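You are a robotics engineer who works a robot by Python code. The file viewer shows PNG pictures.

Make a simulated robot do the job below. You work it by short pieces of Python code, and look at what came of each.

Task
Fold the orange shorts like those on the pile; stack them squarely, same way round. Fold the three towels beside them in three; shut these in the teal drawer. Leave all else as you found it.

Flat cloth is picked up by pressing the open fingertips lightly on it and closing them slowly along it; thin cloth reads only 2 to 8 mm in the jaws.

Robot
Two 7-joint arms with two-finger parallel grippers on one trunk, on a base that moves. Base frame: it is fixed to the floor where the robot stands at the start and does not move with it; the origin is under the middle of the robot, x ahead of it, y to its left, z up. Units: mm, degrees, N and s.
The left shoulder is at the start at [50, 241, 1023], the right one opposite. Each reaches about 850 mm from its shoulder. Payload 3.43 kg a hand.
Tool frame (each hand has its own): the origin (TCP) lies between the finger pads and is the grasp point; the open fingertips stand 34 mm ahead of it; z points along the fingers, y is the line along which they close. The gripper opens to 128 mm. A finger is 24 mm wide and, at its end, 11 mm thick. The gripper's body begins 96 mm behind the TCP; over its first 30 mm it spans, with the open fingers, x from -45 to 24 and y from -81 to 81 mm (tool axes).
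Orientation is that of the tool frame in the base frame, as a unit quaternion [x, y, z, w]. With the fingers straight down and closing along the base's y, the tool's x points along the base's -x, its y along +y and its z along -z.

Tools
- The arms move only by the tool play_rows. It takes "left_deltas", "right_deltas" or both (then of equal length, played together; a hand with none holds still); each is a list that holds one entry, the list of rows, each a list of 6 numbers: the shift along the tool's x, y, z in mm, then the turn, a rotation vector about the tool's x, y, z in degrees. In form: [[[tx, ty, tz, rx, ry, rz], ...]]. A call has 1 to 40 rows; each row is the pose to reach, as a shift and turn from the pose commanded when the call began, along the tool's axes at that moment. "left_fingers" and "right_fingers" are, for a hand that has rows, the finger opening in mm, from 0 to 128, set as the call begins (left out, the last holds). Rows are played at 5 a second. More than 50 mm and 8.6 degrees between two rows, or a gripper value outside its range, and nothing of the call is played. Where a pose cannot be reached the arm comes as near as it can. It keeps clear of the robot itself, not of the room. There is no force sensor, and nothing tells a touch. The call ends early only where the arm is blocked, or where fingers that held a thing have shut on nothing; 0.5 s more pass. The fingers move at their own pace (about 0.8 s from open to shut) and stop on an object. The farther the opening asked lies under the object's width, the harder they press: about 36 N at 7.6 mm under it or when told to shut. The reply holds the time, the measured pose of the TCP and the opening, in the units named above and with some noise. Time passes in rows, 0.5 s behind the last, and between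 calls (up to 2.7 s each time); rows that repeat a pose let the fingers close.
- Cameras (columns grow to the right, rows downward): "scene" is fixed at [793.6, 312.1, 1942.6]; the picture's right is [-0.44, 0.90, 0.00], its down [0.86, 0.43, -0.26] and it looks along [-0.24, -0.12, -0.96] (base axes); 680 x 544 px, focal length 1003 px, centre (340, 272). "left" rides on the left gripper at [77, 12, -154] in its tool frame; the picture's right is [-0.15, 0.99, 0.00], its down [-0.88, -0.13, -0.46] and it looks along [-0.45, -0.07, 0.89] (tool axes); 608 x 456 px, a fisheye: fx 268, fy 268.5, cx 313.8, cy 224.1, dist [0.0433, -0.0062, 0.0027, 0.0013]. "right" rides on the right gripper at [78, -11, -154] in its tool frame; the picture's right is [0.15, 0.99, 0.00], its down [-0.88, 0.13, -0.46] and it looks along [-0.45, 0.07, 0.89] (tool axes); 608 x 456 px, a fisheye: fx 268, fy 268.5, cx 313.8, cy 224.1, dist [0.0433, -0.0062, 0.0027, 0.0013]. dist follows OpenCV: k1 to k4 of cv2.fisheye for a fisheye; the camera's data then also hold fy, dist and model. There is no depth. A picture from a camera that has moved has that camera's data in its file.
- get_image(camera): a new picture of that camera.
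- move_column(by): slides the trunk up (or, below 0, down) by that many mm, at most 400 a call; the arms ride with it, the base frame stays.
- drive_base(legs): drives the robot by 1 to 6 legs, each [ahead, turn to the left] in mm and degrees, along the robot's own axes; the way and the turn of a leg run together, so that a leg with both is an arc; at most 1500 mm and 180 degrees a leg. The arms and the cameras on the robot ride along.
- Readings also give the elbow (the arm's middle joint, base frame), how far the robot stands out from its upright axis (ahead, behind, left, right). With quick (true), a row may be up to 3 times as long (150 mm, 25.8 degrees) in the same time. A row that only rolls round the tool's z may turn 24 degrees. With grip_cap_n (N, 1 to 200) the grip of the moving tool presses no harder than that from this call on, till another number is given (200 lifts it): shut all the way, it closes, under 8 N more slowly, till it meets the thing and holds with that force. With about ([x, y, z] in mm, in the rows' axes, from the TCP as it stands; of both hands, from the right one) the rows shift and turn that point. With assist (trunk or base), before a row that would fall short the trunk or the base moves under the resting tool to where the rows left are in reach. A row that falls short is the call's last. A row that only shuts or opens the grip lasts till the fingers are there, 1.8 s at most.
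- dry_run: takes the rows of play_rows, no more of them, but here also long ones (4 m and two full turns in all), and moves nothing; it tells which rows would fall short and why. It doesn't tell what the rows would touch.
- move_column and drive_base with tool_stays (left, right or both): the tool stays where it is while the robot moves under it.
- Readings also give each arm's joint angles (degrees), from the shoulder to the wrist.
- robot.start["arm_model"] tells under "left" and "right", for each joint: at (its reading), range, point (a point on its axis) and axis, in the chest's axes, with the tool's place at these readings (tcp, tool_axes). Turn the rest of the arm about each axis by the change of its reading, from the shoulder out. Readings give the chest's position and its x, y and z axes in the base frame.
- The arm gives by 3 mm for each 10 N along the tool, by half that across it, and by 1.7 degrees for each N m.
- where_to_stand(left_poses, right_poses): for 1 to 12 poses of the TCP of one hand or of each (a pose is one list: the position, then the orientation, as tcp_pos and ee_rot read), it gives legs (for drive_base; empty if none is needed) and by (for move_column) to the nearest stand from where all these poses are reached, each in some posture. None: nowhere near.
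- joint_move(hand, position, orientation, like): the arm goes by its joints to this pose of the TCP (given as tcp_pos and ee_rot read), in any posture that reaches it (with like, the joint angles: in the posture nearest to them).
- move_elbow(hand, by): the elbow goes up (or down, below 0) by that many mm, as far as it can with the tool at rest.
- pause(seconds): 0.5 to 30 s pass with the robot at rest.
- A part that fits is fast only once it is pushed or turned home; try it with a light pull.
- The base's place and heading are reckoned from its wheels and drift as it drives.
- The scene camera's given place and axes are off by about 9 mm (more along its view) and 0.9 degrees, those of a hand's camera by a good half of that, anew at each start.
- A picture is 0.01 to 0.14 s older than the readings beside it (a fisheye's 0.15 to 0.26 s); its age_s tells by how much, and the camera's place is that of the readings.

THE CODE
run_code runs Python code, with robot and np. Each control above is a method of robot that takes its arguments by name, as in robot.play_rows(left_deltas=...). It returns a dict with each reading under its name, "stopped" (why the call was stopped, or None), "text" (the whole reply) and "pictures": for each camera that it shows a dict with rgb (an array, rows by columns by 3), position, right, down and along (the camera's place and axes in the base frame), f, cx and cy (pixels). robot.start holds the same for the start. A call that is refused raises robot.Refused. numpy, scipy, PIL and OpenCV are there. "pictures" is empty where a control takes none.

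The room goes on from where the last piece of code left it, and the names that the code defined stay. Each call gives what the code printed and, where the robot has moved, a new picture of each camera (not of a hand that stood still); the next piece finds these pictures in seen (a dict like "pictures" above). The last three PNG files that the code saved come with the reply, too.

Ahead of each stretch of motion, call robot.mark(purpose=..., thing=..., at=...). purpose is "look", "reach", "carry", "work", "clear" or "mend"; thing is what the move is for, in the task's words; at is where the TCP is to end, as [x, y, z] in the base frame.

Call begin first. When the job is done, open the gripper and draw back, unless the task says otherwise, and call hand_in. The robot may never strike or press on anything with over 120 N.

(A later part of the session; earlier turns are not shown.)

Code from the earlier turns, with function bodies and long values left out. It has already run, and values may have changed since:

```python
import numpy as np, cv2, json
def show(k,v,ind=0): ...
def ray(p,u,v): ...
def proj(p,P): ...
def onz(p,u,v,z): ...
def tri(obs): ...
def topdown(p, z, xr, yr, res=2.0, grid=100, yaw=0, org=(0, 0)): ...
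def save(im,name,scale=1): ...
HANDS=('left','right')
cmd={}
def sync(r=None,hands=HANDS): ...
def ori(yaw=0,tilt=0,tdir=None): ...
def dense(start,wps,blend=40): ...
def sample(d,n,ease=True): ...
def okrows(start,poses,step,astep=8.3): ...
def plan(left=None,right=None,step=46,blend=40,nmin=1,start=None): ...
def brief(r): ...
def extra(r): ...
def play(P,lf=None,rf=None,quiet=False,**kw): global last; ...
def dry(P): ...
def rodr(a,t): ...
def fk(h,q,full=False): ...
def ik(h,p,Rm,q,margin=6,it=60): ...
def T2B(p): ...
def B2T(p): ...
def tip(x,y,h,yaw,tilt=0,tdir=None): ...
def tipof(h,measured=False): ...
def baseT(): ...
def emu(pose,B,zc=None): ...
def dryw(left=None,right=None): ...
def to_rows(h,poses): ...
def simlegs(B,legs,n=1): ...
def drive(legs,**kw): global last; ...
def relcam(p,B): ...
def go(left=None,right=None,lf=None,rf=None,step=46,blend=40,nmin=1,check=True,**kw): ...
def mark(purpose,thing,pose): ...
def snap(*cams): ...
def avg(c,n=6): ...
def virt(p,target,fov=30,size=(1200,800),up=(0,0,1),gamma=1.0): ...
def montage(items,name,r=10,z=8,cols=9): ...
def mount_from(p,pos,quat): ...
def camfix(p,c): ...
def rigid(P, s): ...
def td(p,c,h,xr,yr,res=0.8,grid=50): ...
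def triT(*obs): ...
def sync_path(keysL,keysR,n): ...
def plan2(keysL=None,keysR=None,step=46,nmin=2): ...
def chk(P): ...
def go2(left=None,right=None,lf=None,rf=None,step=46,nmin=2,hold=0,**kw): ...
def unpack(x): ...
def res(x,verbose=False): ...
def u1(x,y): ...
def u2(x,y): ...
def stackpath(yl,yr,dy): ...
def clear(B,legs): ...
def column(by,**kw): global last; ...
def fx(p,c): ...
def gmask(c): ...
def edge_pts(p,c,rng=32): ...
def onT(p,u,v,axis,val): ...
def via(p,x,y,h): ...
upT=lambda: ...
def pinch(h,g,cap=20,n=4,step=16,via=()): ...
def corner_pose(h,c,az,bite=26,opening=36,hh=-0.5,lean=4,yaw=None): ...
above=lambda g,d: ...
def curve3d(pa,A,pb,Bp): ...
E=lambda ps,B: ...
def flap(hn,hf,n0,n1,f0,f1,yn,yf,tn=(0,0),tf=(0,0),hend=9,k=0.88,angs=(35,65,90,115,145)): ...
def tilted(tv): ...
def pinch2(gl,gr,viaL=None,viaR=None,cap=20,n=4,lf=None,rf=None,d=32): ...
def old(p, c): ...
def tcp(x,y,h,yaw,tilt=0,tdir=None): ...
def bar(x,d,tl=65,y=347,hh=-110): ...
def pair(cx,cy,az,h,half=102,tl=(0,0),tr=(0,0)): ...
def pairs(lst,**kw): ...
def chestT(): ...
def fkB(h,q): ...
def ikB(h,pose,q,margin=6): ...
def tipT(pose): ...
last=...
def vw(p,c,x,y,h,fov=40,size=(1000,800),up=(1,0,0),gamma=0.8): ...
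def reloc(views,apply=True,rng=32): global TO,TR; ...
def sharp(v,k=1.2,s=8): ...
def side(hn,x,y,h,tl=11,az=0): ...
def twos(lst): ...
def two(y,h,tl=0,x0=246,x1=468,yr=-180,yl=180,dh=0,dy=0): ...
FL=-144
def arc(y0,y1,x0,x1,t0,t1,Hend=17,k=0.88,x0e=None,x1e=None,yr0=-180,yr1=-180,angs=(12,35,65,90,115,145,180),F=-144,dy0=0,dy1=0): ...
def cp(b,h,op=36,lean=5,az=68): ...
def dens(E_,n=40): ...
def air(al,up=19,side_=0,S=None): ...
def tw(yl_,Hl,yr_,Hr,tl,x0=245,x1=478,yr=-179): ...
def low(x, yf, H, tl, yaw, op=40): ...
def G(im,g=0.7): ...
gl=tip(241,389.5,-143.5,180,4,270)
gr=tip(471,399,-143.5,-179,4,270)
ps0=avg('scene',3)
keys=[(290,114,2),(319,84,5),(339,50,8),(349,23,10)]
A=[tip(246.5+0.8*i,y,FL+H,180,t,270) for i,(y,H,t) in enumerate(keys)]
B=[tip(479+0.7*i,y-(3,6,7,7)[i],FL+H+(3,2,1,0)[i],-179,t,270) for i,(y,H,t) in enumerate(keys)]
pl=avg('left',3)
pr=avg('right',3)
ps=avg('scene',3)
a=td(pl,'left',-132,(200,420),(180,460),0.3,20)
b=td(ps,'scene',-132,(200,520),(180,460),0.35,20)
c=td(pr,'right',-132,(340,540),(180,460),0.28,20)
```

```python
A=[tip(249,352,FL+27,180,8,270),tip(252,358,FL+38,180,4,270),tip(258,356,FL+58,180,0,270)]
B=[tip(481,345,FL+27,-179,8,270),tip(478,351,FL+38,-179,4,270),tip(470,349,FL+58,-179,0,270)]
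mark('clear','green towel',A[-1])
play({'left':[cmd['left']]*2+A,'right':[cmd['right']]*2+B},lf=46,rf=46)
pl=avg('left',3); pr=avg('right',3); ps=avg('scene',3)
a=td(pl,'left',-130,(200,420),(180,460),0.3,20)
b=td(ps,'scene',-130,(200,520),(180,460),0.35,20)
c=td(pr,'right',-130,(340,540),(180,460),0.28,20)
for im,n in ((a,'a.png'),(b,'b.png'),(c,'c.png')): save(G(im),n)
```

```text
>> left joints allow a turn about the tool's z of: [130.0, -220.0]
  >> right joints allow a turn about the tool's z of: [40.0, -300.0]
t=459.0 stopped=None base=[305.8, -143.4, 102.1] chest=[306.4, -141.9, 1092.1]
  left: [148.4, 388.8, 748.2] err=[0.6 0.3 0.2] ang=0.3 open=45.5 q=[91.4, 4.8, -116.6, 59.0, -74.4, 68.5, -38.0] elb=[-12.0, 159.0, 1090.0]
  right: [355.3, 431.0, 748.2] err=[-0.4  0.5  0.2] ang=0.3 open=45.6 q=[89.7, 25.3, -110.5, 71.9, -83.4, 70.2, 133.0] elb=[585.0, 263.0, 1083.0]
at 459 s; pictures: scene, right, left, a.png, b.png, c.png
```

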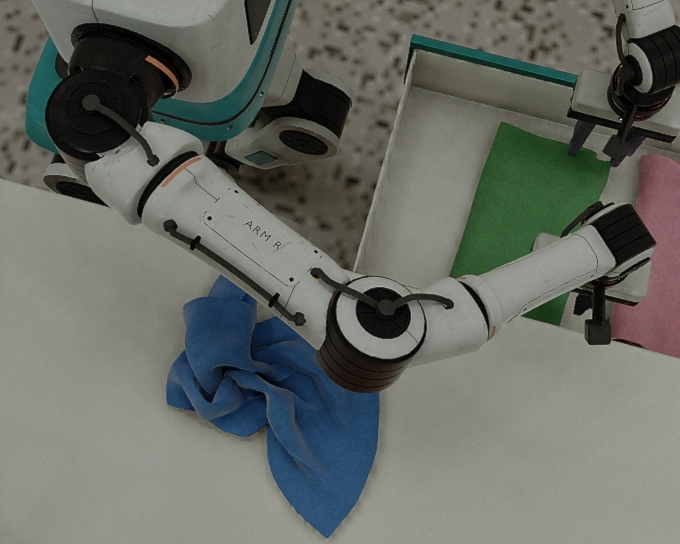

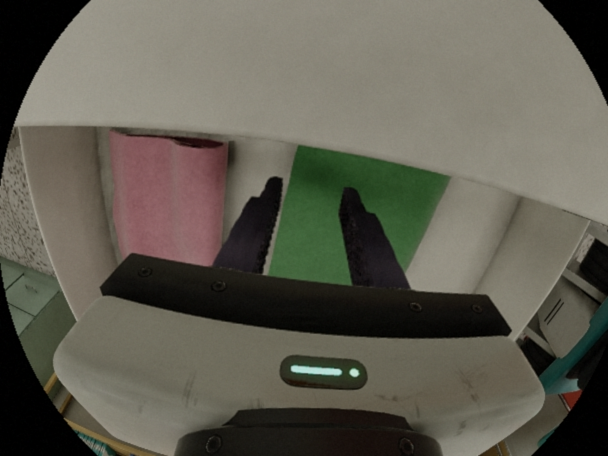

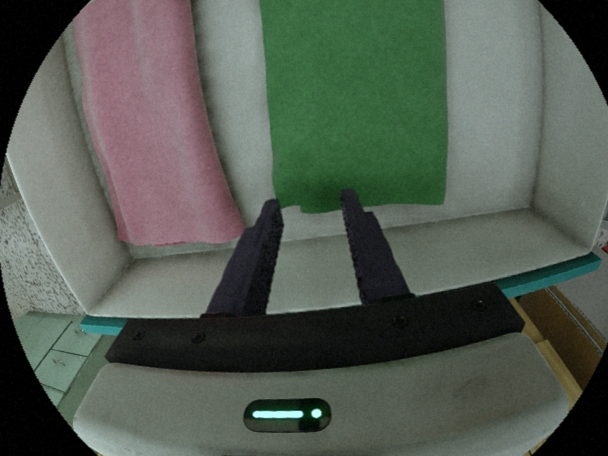

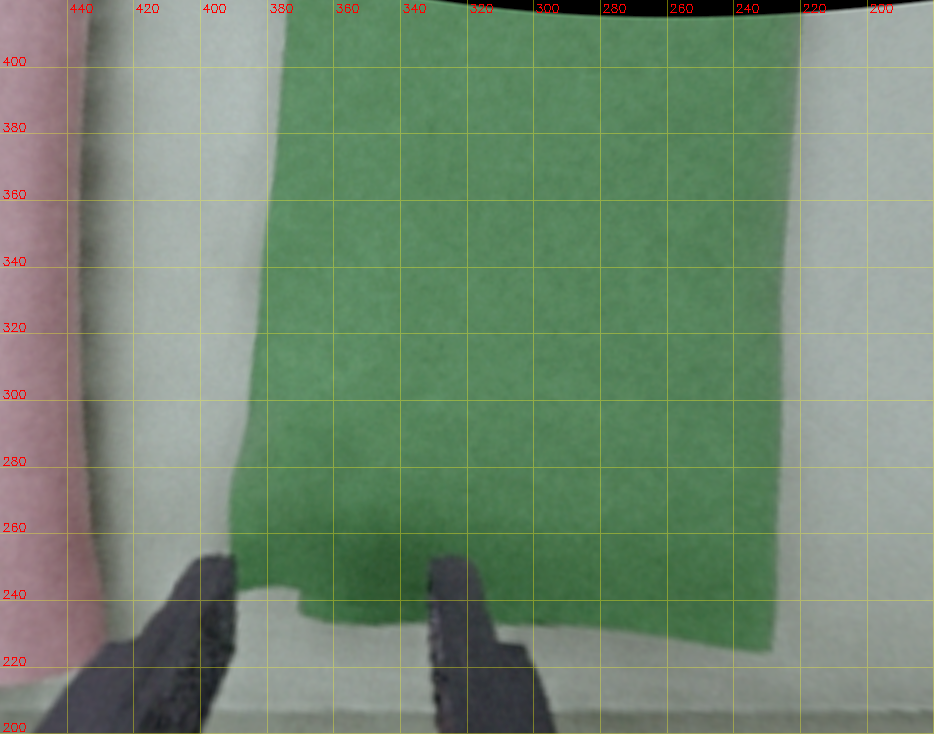

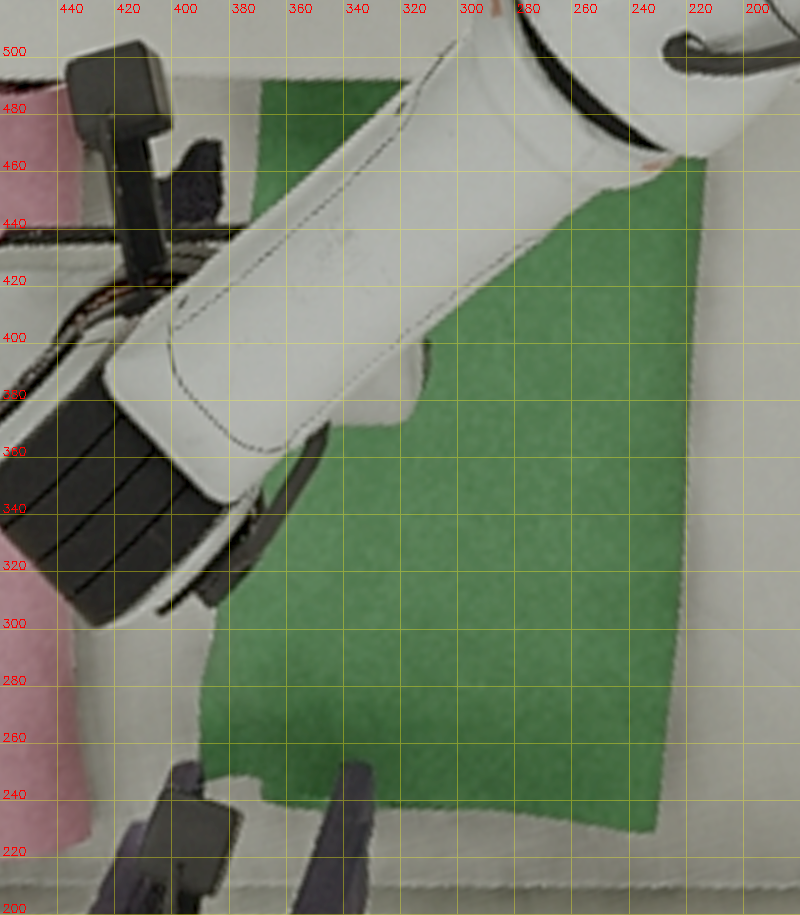

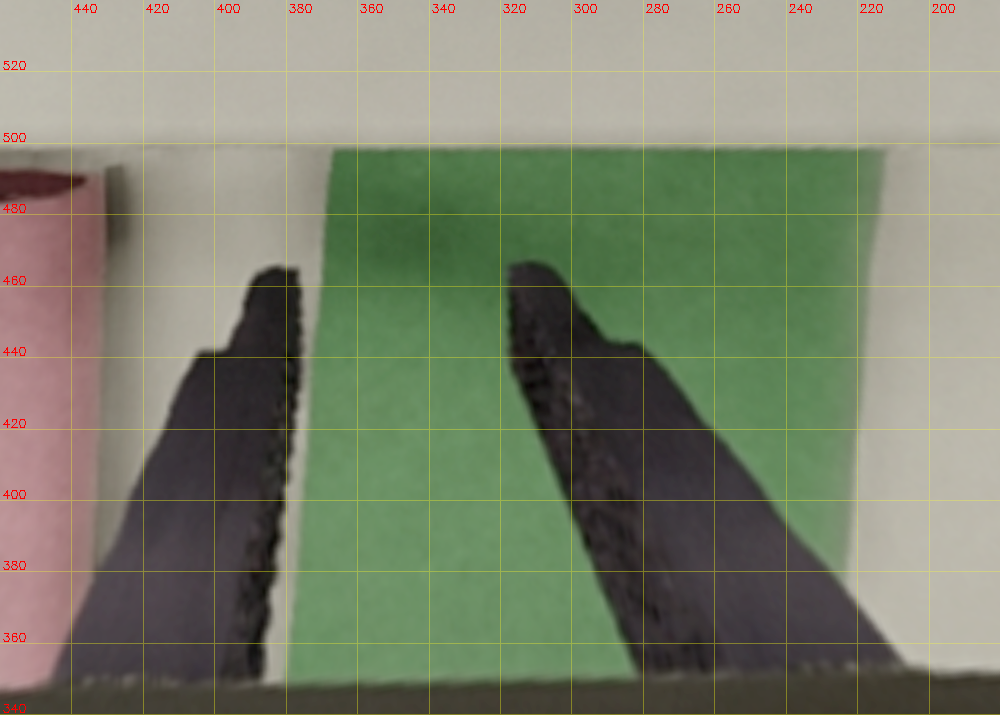

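```python
gl=tip(272,306,FL+13,180,0,90); gr=tip(462,292,FL+13,-179,0,90)
mark('work','green towel',tip(266,334,FL+13,180,0,90))
go2([tip(268,318,FL+44,180,0,90),above(gl,14),gl],[tip(464,304,FL+44,-179,0,90),above(gr,14),gr],step=20,quiet=True)
print([np.array(last[h+'_tcp_pos'])-cmd[h][0] for h in HANDS])
gl2=tip(267,335,FL+13,180-4,0,90); gr2=tip(457,336,FL+13,-179-4+4,0,90)
gl2=tip(267,335,FL+13,182,0,90); gr2=tip(457,336,FL+13,-177,0,90)
go2([gl2],[gr2],step=13)
pl=avg('left',3); pr=avg('right',3); ps=avg('scene',3)
a=td(pl,'left',-130,(200,420),(200,480),0.3,20)
b=td(ps,'scene',-130,(200,520),(200,480),0.35,20)
c=td(pr,'right',-130,(340,540),(200,480),0.28,20)
for im,n in ((a,'a.png'),(b,'b.png'),(c,'c.png')): save(G(im),n)
```

```text
>> left joints allow a turn about the tool's z of: [140.0, -210.0]
  >> right joints allow a turn about the tool's z of: [20.0, -310.0]
[array([-0.1,  0.6,  1.3]), array([-0.1,  0.6,  0.5])]
  >> left joints allow a turn about the tool's z of: [140.0, -210.0]
  >> right joints allow a turn about the tool's z of: [40.0, -300.0]
t=462.2 stopped=None base=[305.9, -143.5, 102.1] chest=[306.5, -142.5, 1090.8]
  left: [161.3, 370.1, 704.0] err=[-0. -0.  1.] ang=0.4 open=45.5 q=[88.0, 3.6, -119.6, 60.8, -76.1, 63.7, -32.6] elb=[-6.0, 159.0, 1070.0]
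  right: [345.6, 415.2, 703.2] err=[-0.4  0.4  0.2] ang=0.4 open=45.6 q=[85.7, 23.3, -112.7, 71.6, -85.4, 65.5, 133.7] elb=[575.0, 263.0, 1061.0]
at 462 s; pictures: scene, right, left, a.png, b.png, c.png
```

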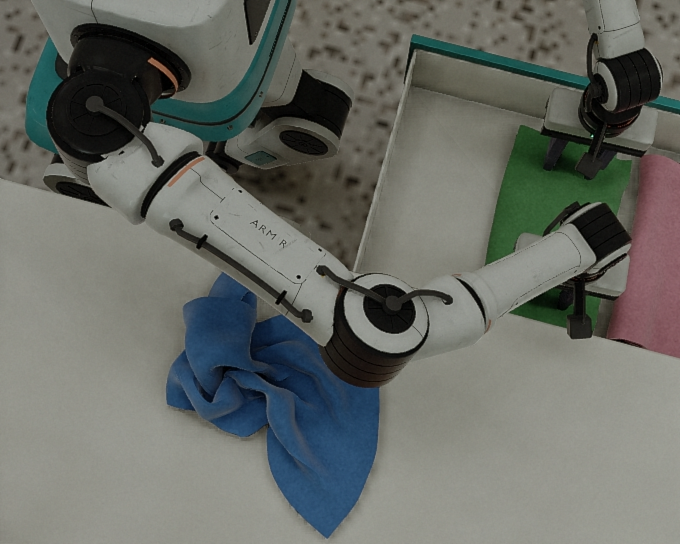

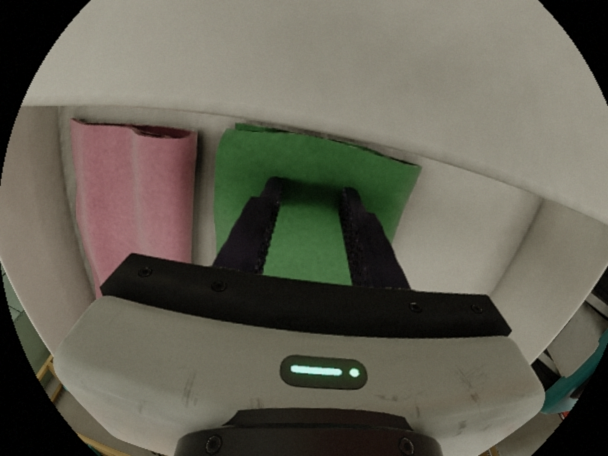

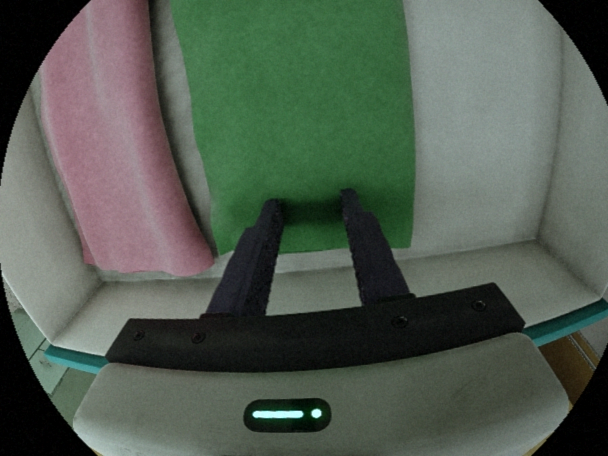

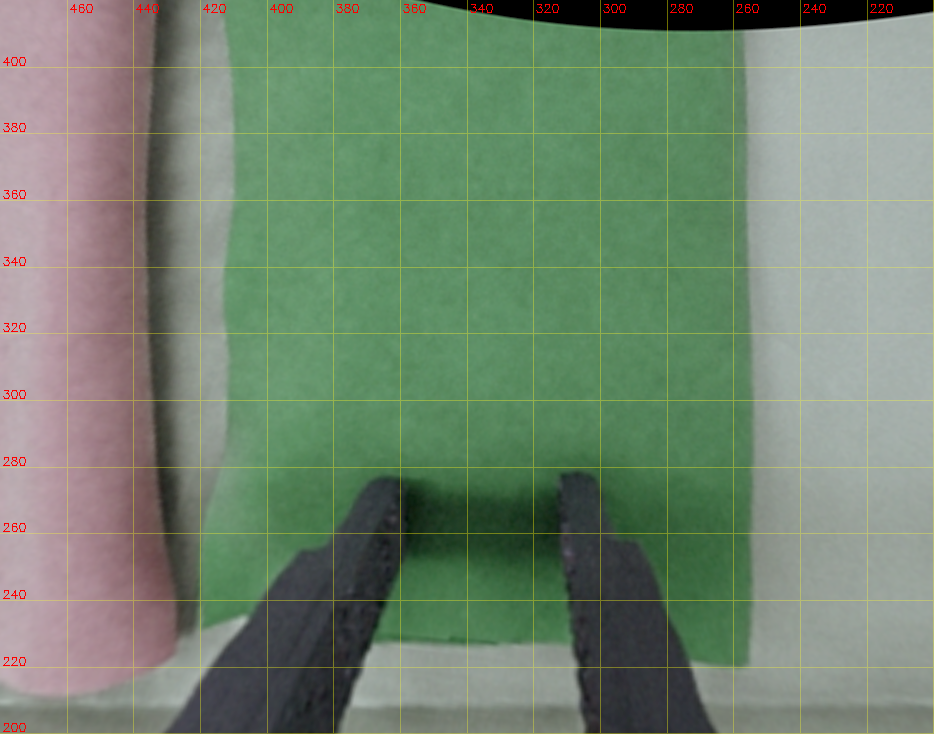

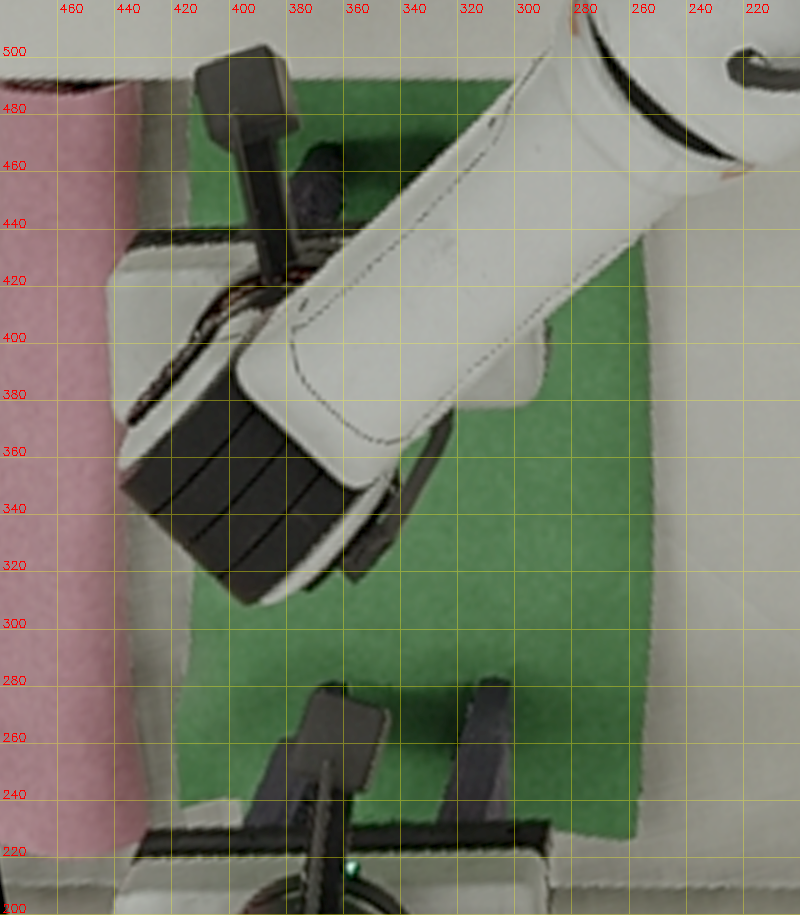

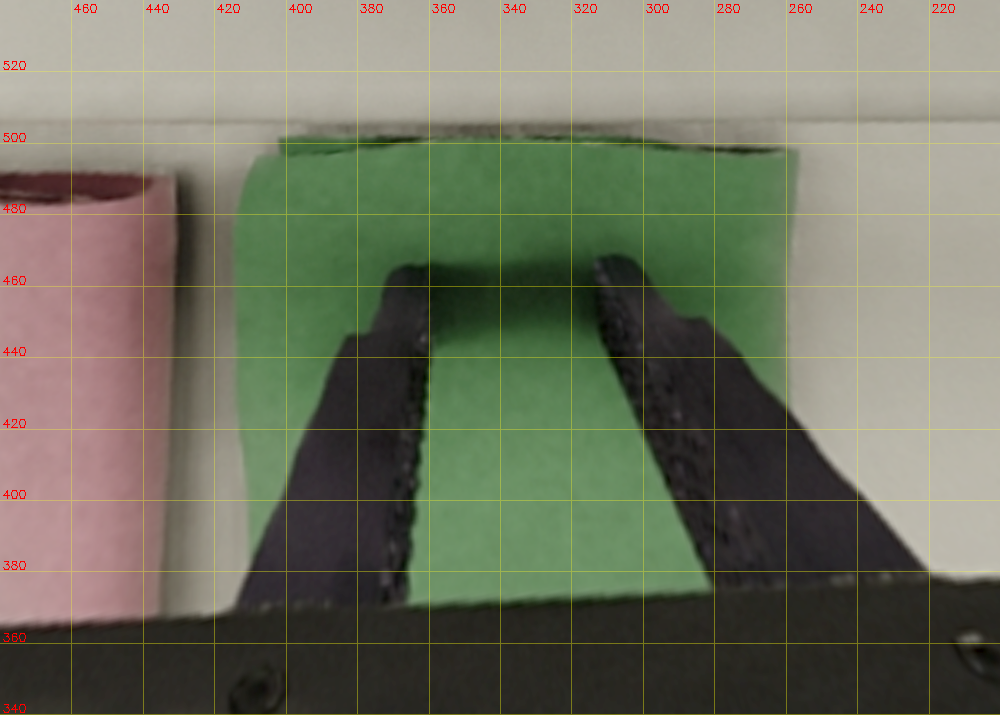

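```python
save(G(td(ps0,'scene',3,(500,900),(-150,250),0.4,20)),'b.png')
```

```text
at 462 s; pictures: b.png
```

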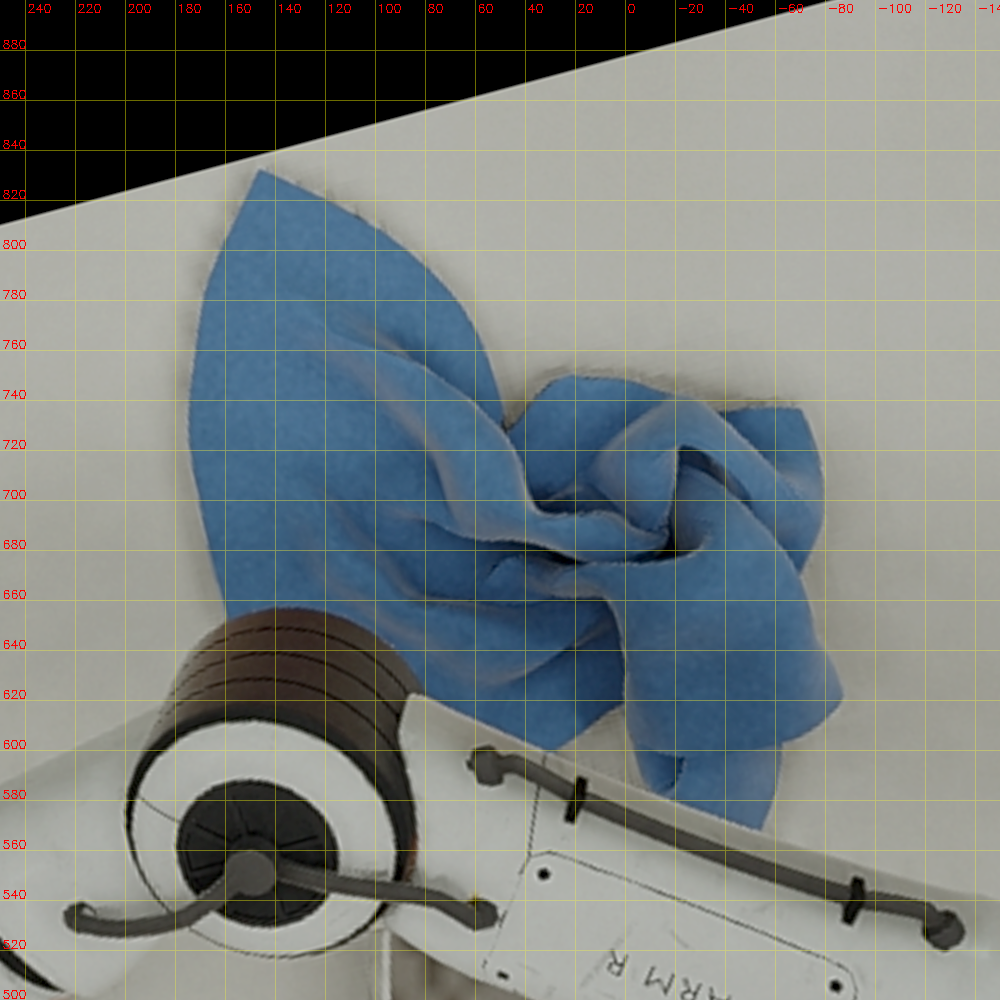

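```python
def edgepose(c,eh,yaw,along,bite=22,op=30,lean=4,hh=-0.5):
    e=np.array([np.cos(np.radians(eh)),np.sin(np.radians(eh))]); az=eh-90; u=np.array([e[1],-e[0]])
    m=np.array(c)+along*e+(bite-op/2)*u
    return tip(*m,hh,yaw,lean,az)
gl=edgepose((563,128),19,199,22); gr=edgepose((827,140),-25,-205,-22)
B0=baseT(); print(B0)
q0={h:np.array(last[h+'_joint angles']) for h in HANDS}
for th in (56,62,68):
    B1=(B0[0],B0[1],th); print('==',th,clear(B0,[(0,th-B0[2])]))
    L=[tip(270,333,-60,182,0,90),emu(above(gl,100),B1),emu(gl,B1)]; R=[tip(460,336,30,-178,0,90),emu(above(gr,100),B1),emu(gr,B1)]
    r=robot.dry_run(left_deltas=[to_rows('left',L)],right_deltas=[to_rows('right',R)]); print(r['text'][:600])
    for h,g in (('left',gl),('right',gr)):
        print(h,ikB(h,emu(g,B1),q0[h]))
```

```text
[ 289.5 -198.1   88.8]
== 56 (array([ 289.5, -198.1,   56. ]), 513, 266)
every row is in reach
left (array([ 105.7,   -0.4, -114.4,   80.6,  -65.7,   67.2,   35.7]), np.float64(0.004447278399477929))
right (array([  97.2,   28.9, -108.7,   63.8,  -75.8,   83. ,  113.3]), np.float64(0.0619199099663535))
== 62 (array([ 289.5, -198.1,   62. ]), 513, 294)
every row is in reach
left (array([ 103.9,   -8.1, -112.4,   73. ,  -65.1,   69.6,   30.8]), np.float64(0.003088270384458704))
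right (array([  99.3,   39.9, -110.3,   73. ,  -76.9,   82.1,  117.4]), np.float64(0.06939571284939781))
== 68 (array([ 289.5, -198.1,   68. ]), 513, 322)
every row is in reach
left (array([ 102.1,  -15.9, -110.8,   65.1,  -64.8,   72.1,   25.8]), np.float64(0.27082984760981516))
right (array([ 101.6,   50.6, -112.1,   81. ,  -78.4,   81.8,  120.5]), np.float64(0.00799061533488263))
at 462 s; pictures: scene
```

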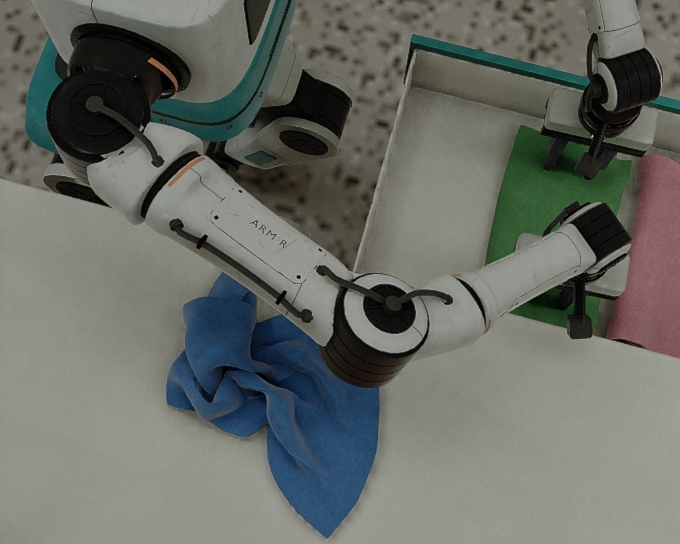

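```python
B1=(B0[0],B0[1],62)
mark('reach','blue towel',gl)
L=[tip(267,335,-100,182,0,90),tip(290,315,0,190,0,90),tip(340,275,65,206,2,-60),emu(above(gl,85),B1)]
R=[tip(457,336,-100,-177,0,90),tip(462,336,10,-177,0,90),tip(510,338,70,-177,2,-90),emu(above(gr,85),B1)]
print([tipT(p).round() for p in (L[-1],R[-1])])
r=dryw(L,R); assert 'every row' in r['text']
go2(L,R,lf=30,rf=30,step=44)
drive([(0,62-B0[2])])
```

```text
[array([407., 227.,  85.]), array([595., 338.,  85.])]
every row is in reach
  >> left joints allow a turn about the tool's z of: [200.0, -120.0]
  >> right joints allow a turn about the tool's z of: [60.0, -290.0]
t=464.9 stopped=None base=[305.9, -143.5, 102.1] chest=[306.5, -142.2, 1092.2]
  left: [321.5, 299.2, 918.8] err=[1.2 0.6 0.4] ang=0.3 open=29.5 q=[113.6, -7.8, -109.6, 71.3, -55.9, 75.9, 27.8] elb=[61.0, 145.0, 1208.0]
  right: [479.7, 452.9, 917.6] err=[ 0.5  1.7 -0.8] ang=0.6 open=29.6 q=[106.4, 39.5, -107.0, 70.8, -73.7, 92.0, 116.3] elb=[660.0, 232.0, 1157.0]
t=467.0 stopped=None base=[305.4, -143.6, 74.3] chest=[306.6, -142.2, 1092.2]
  left: [523.7, 242.9, 918.9] err=[0. 0. 0.] ang=0.0 open=29.5 q=[113.6, -7.7, -109.6, 71.3, -55.9, 76.0, 27.7] elb=[221.0, 226.0, 1208.0]
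  right: [735.1, 305.0, 917.6] err=[0. 0. 0.] ang=0.0 open=29.6 q=[106.4, 39.6, -106.9, 71.0, -73.7, 92.0, 116.4] elb=[793.0, 26.0, 1157.0]
baseT [ 289.  -198.1   61. ]
at 467 s; pictures: scene, right, left
```

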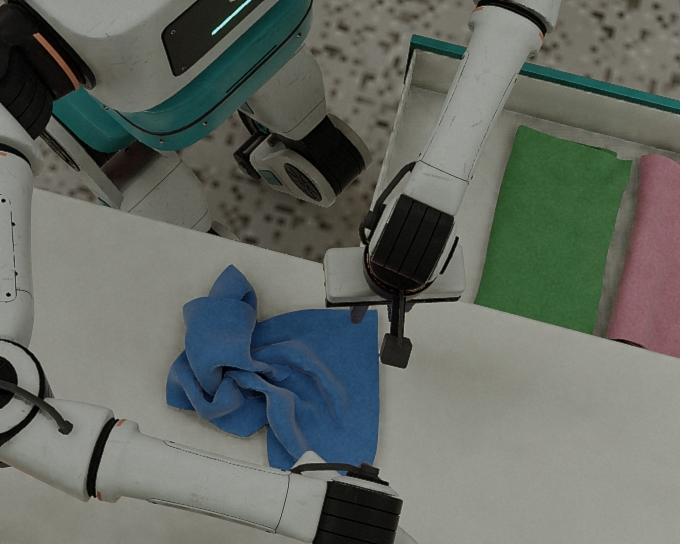

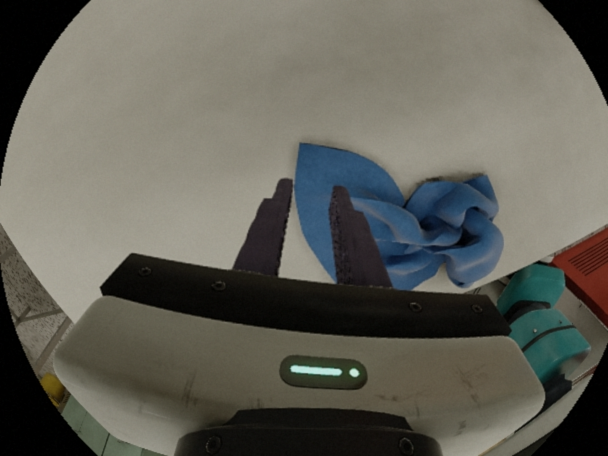

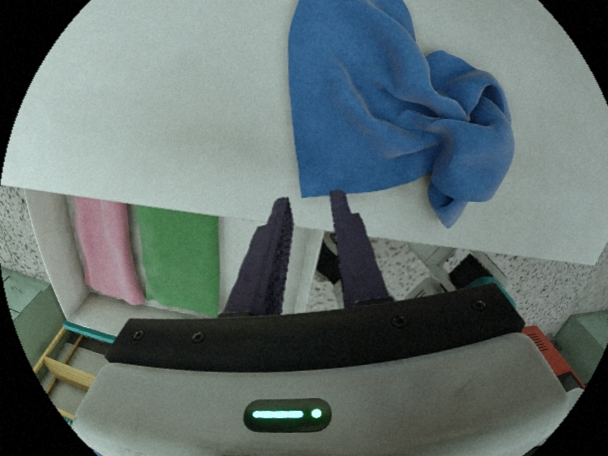

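```python
go2([above(gl,35)],[above(gr,35)],step=30)
pl=avg('left',4); pr=avg('right',4); ps=avg('scene',3)
reloc([('left',pl),('right',pr)],rng=25); print(baseT(),tipof('left'),tipof('right'))
a=td(pl,'left',3,(510,720),(40,220),0.25,20)
c=td(pr,'right',3,(700,880),(40,220),0.25,20)
save(G(a),'a.png'); save(G(c),'c.png')
save(G(td(ps,'scene',-128,(190,520),(80,620),0.5,50)),'b.png')
```

```text
>> left joints allow a turn about the tool's z of: [200.0, -120.0]
  >> right joints allow a turn about the tool's z of: [50.0, -290.0]
t=468.5 stopped=None base=[305.4, -143.6, 74.2] chest=[306.5, -142.2, 1092.2]
  left: [518.4, 243.7, 868.3] err=[ 0.3 -1.  -0.1] ang=0.3 open=29.5 q=[109.5, -7.2, -113.1, 74.6, -59.6, 69.9, 30.1] elb=[220.0, 235.0, 1187.0]
  right: [728.5, 308.7, 868.6] err=[-0.2 -0.5  0.2] ang=0.3 open=29.6 q=[101.7, 39.1, -108.0, 72.5, -76.4, 86.4, 117.4] elb=[793.0, 32.0, 1138.0]
reloc [-21.48 -19.54  12.48] change [-0.07 -2.23 -0.83] {'x0': (60, -0.0), 'x1': (0, 0.0), 'y0': (0, 0.0), 'y1': (5, 0.1)}
[ 292.4 -191.8   61.7] [584.7 139.1  34.5] [802.5 156.7  34.5]
at 469 s; pictures: scene, right, left, a.png, c.png, b.png
```

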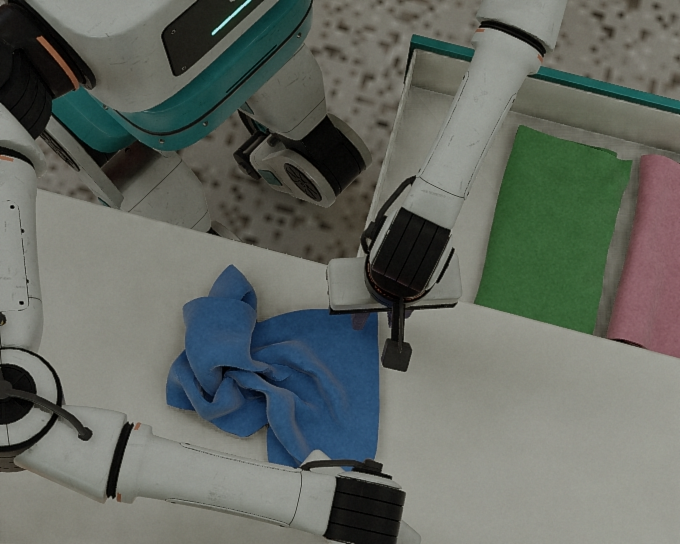

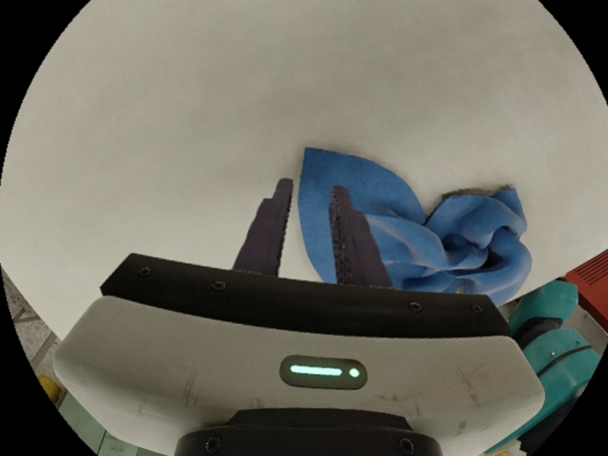

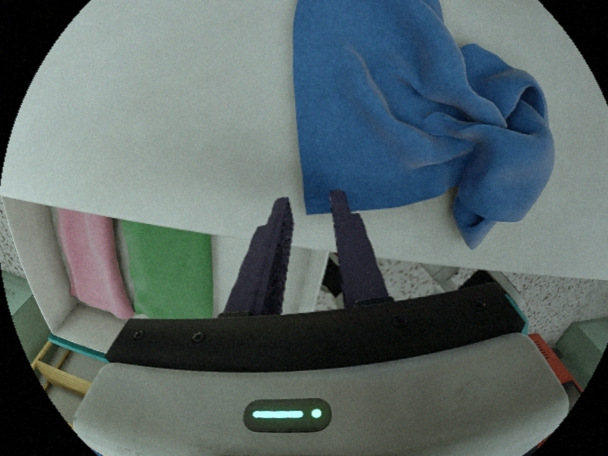

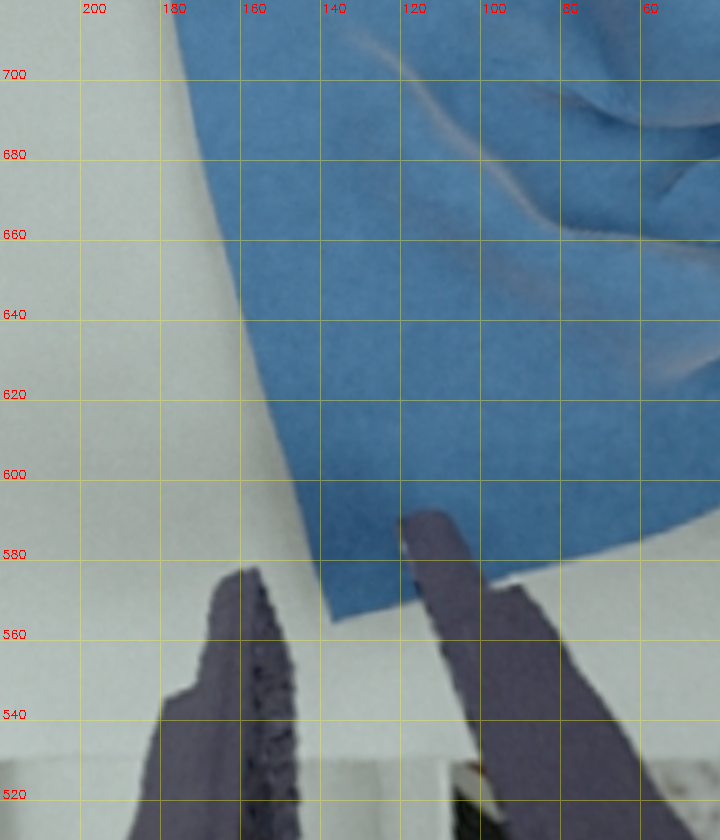

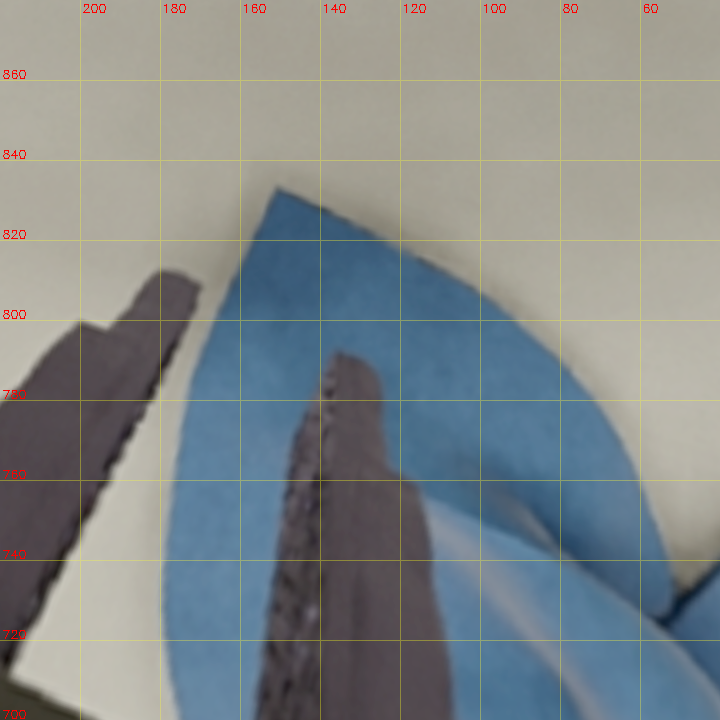

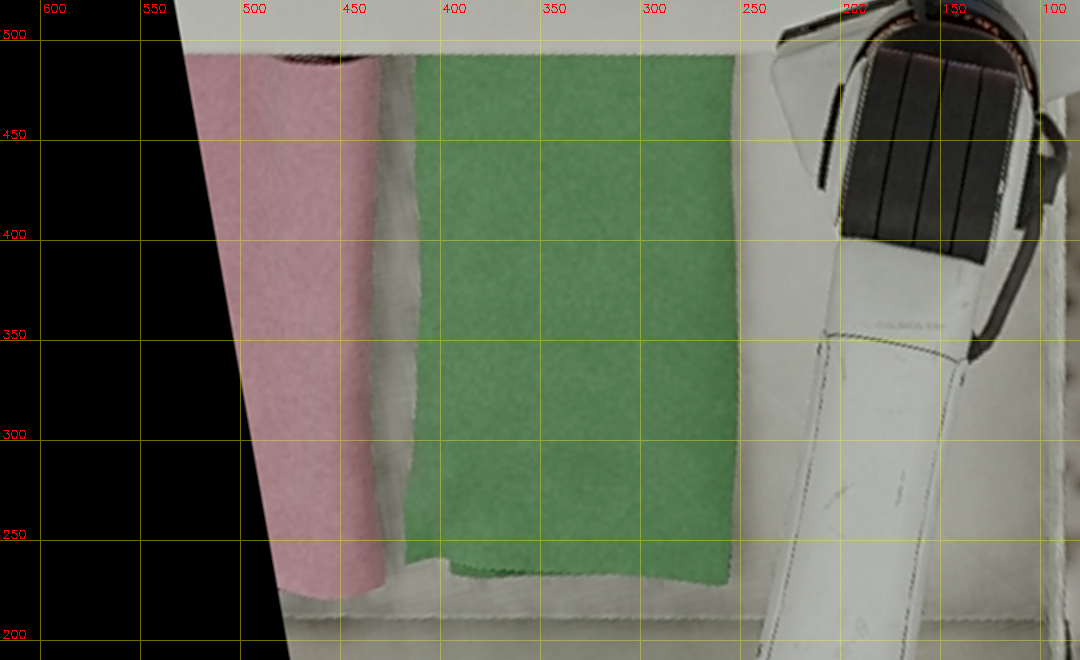

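```python
gl=edgepose((565,137),16,196,21,bite=21.5); gr=edgepose((833,150.5),-25,-205,-21,bite=21.5)
mark('reach','blue towel',gl)
go2([above(gl,14),gl],[above(gr,14),gr],step=14,quiet=True)
print('press err',[np.array(last[h+'_tcp_pos'])-cmd[h][0] for h in HANDS])
pl=avg('left',2); pr=avg('right',2)
a=vw(pl,'left',587,135,3,fov=40,size=(900,800),gamma=0.65)['rgb']
c=vw(pr,'right',812,152,3,fov=40,size=(900,800),gamma=0.65)['rgb']
save(sharp(a),'a.png'); save(sharp(c),'c.png')
```

```text
>> left joints allow a turn about the tool's z of: [200.0, -120.0]
  >> right joints allow a turn about the tool's z of: [60.0, -290.0]
press err [array([-0.3, -0.9,  2.9]), array([ 0.1, -0.3,  2.3])]
at 470 s; pictures: scene, right, left, a.png, c.png
```

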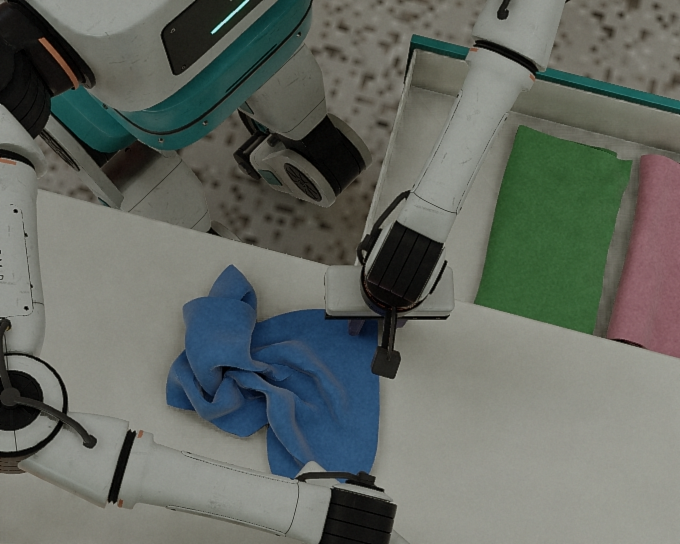

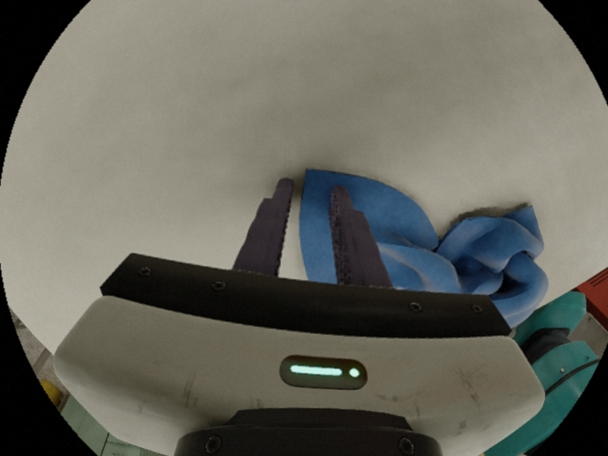

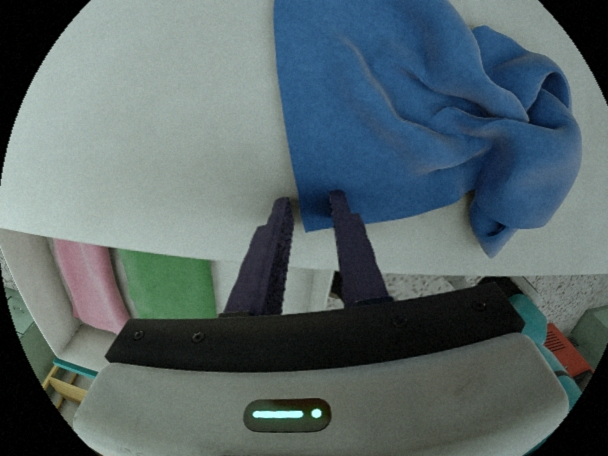

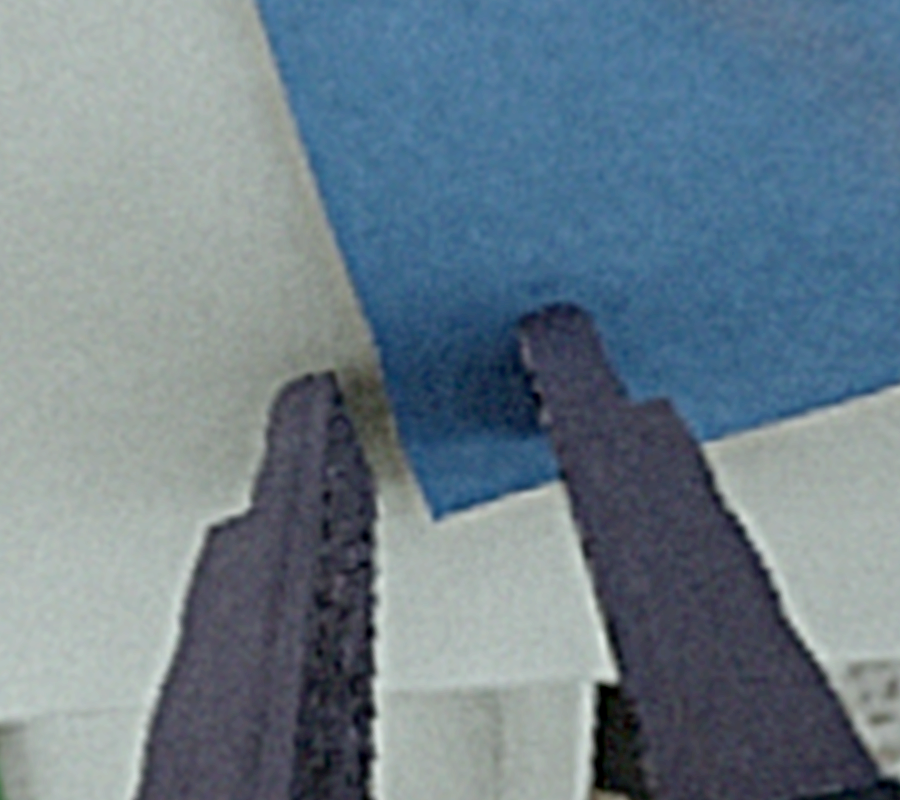

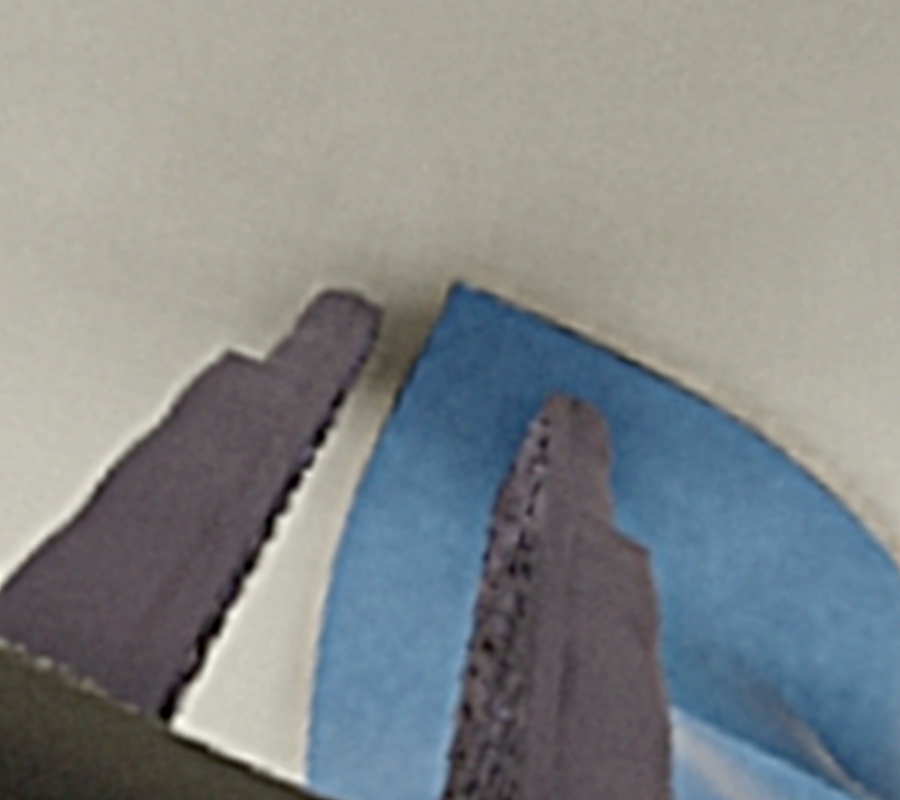

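```python
play({'left':[gl]*4,'right':[gr]*4},lf=0,rf=0,grip_cap_n=30,quiet=True)
print(last['left_opening'],last['right_opening'])
mark('carry','blue towel',tip(243,146,302,180))
A=[above(gl,14),tip(585,138,45,190,0,90)]; B=[above(gr,14),tip(814,150,45,-192,0,90)]
go2(A,B,step=24,grip_cap_n=60)
pl=avg('left',2); pr=avg('right',2)
a=vw(pl,'left',610,135,45,fov=55,size=(900,800),gamma=0.65)['rgb']
c=vw(pr,'right',812,152,45,fov=50,size=(900,800),gamma=0.65)['rgb']
save(sharp(a),'a.png'); save(sharp(c),'c.png')
```

```text
>> left joints allow a turn about the tool's z of: [200.0, -120.0]
  >> right joints allow a turn about the tool's z of: [60.0, -290.0]
6.2 5.5
  >> left joints allow a turn about the tool's z of: [200.0, -100.0]
  >> right joints allow a turn about the tool's z of: [60.0, -280.0]
t=473.4 stopped=None base=[305.4, -143.6, 74.2] chest=[306.5, -142.2, 1092.2]
  left: [520.2, 240.5, 879.5] err=[ 0.3 -1.1  0.5] ang=0.3 open=3.0 q=[111.1, -9.3, -112.0, 74.5, -62.0, 72.8, 23.6] elb=[230.0, 227.0, 1194.0]
  right: [740.2, 302.8, 878.8] err=[-0.7  0.  -0.2] ang=0.2 open=2.7 q=[102.8, 43.9, -106.5, 78.1, -79.4, 84.7, 106.4] elb=[808.0, 11.0, 1139.0]
at 473 s; pictures: scene, right, left, a.png, c.png
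```

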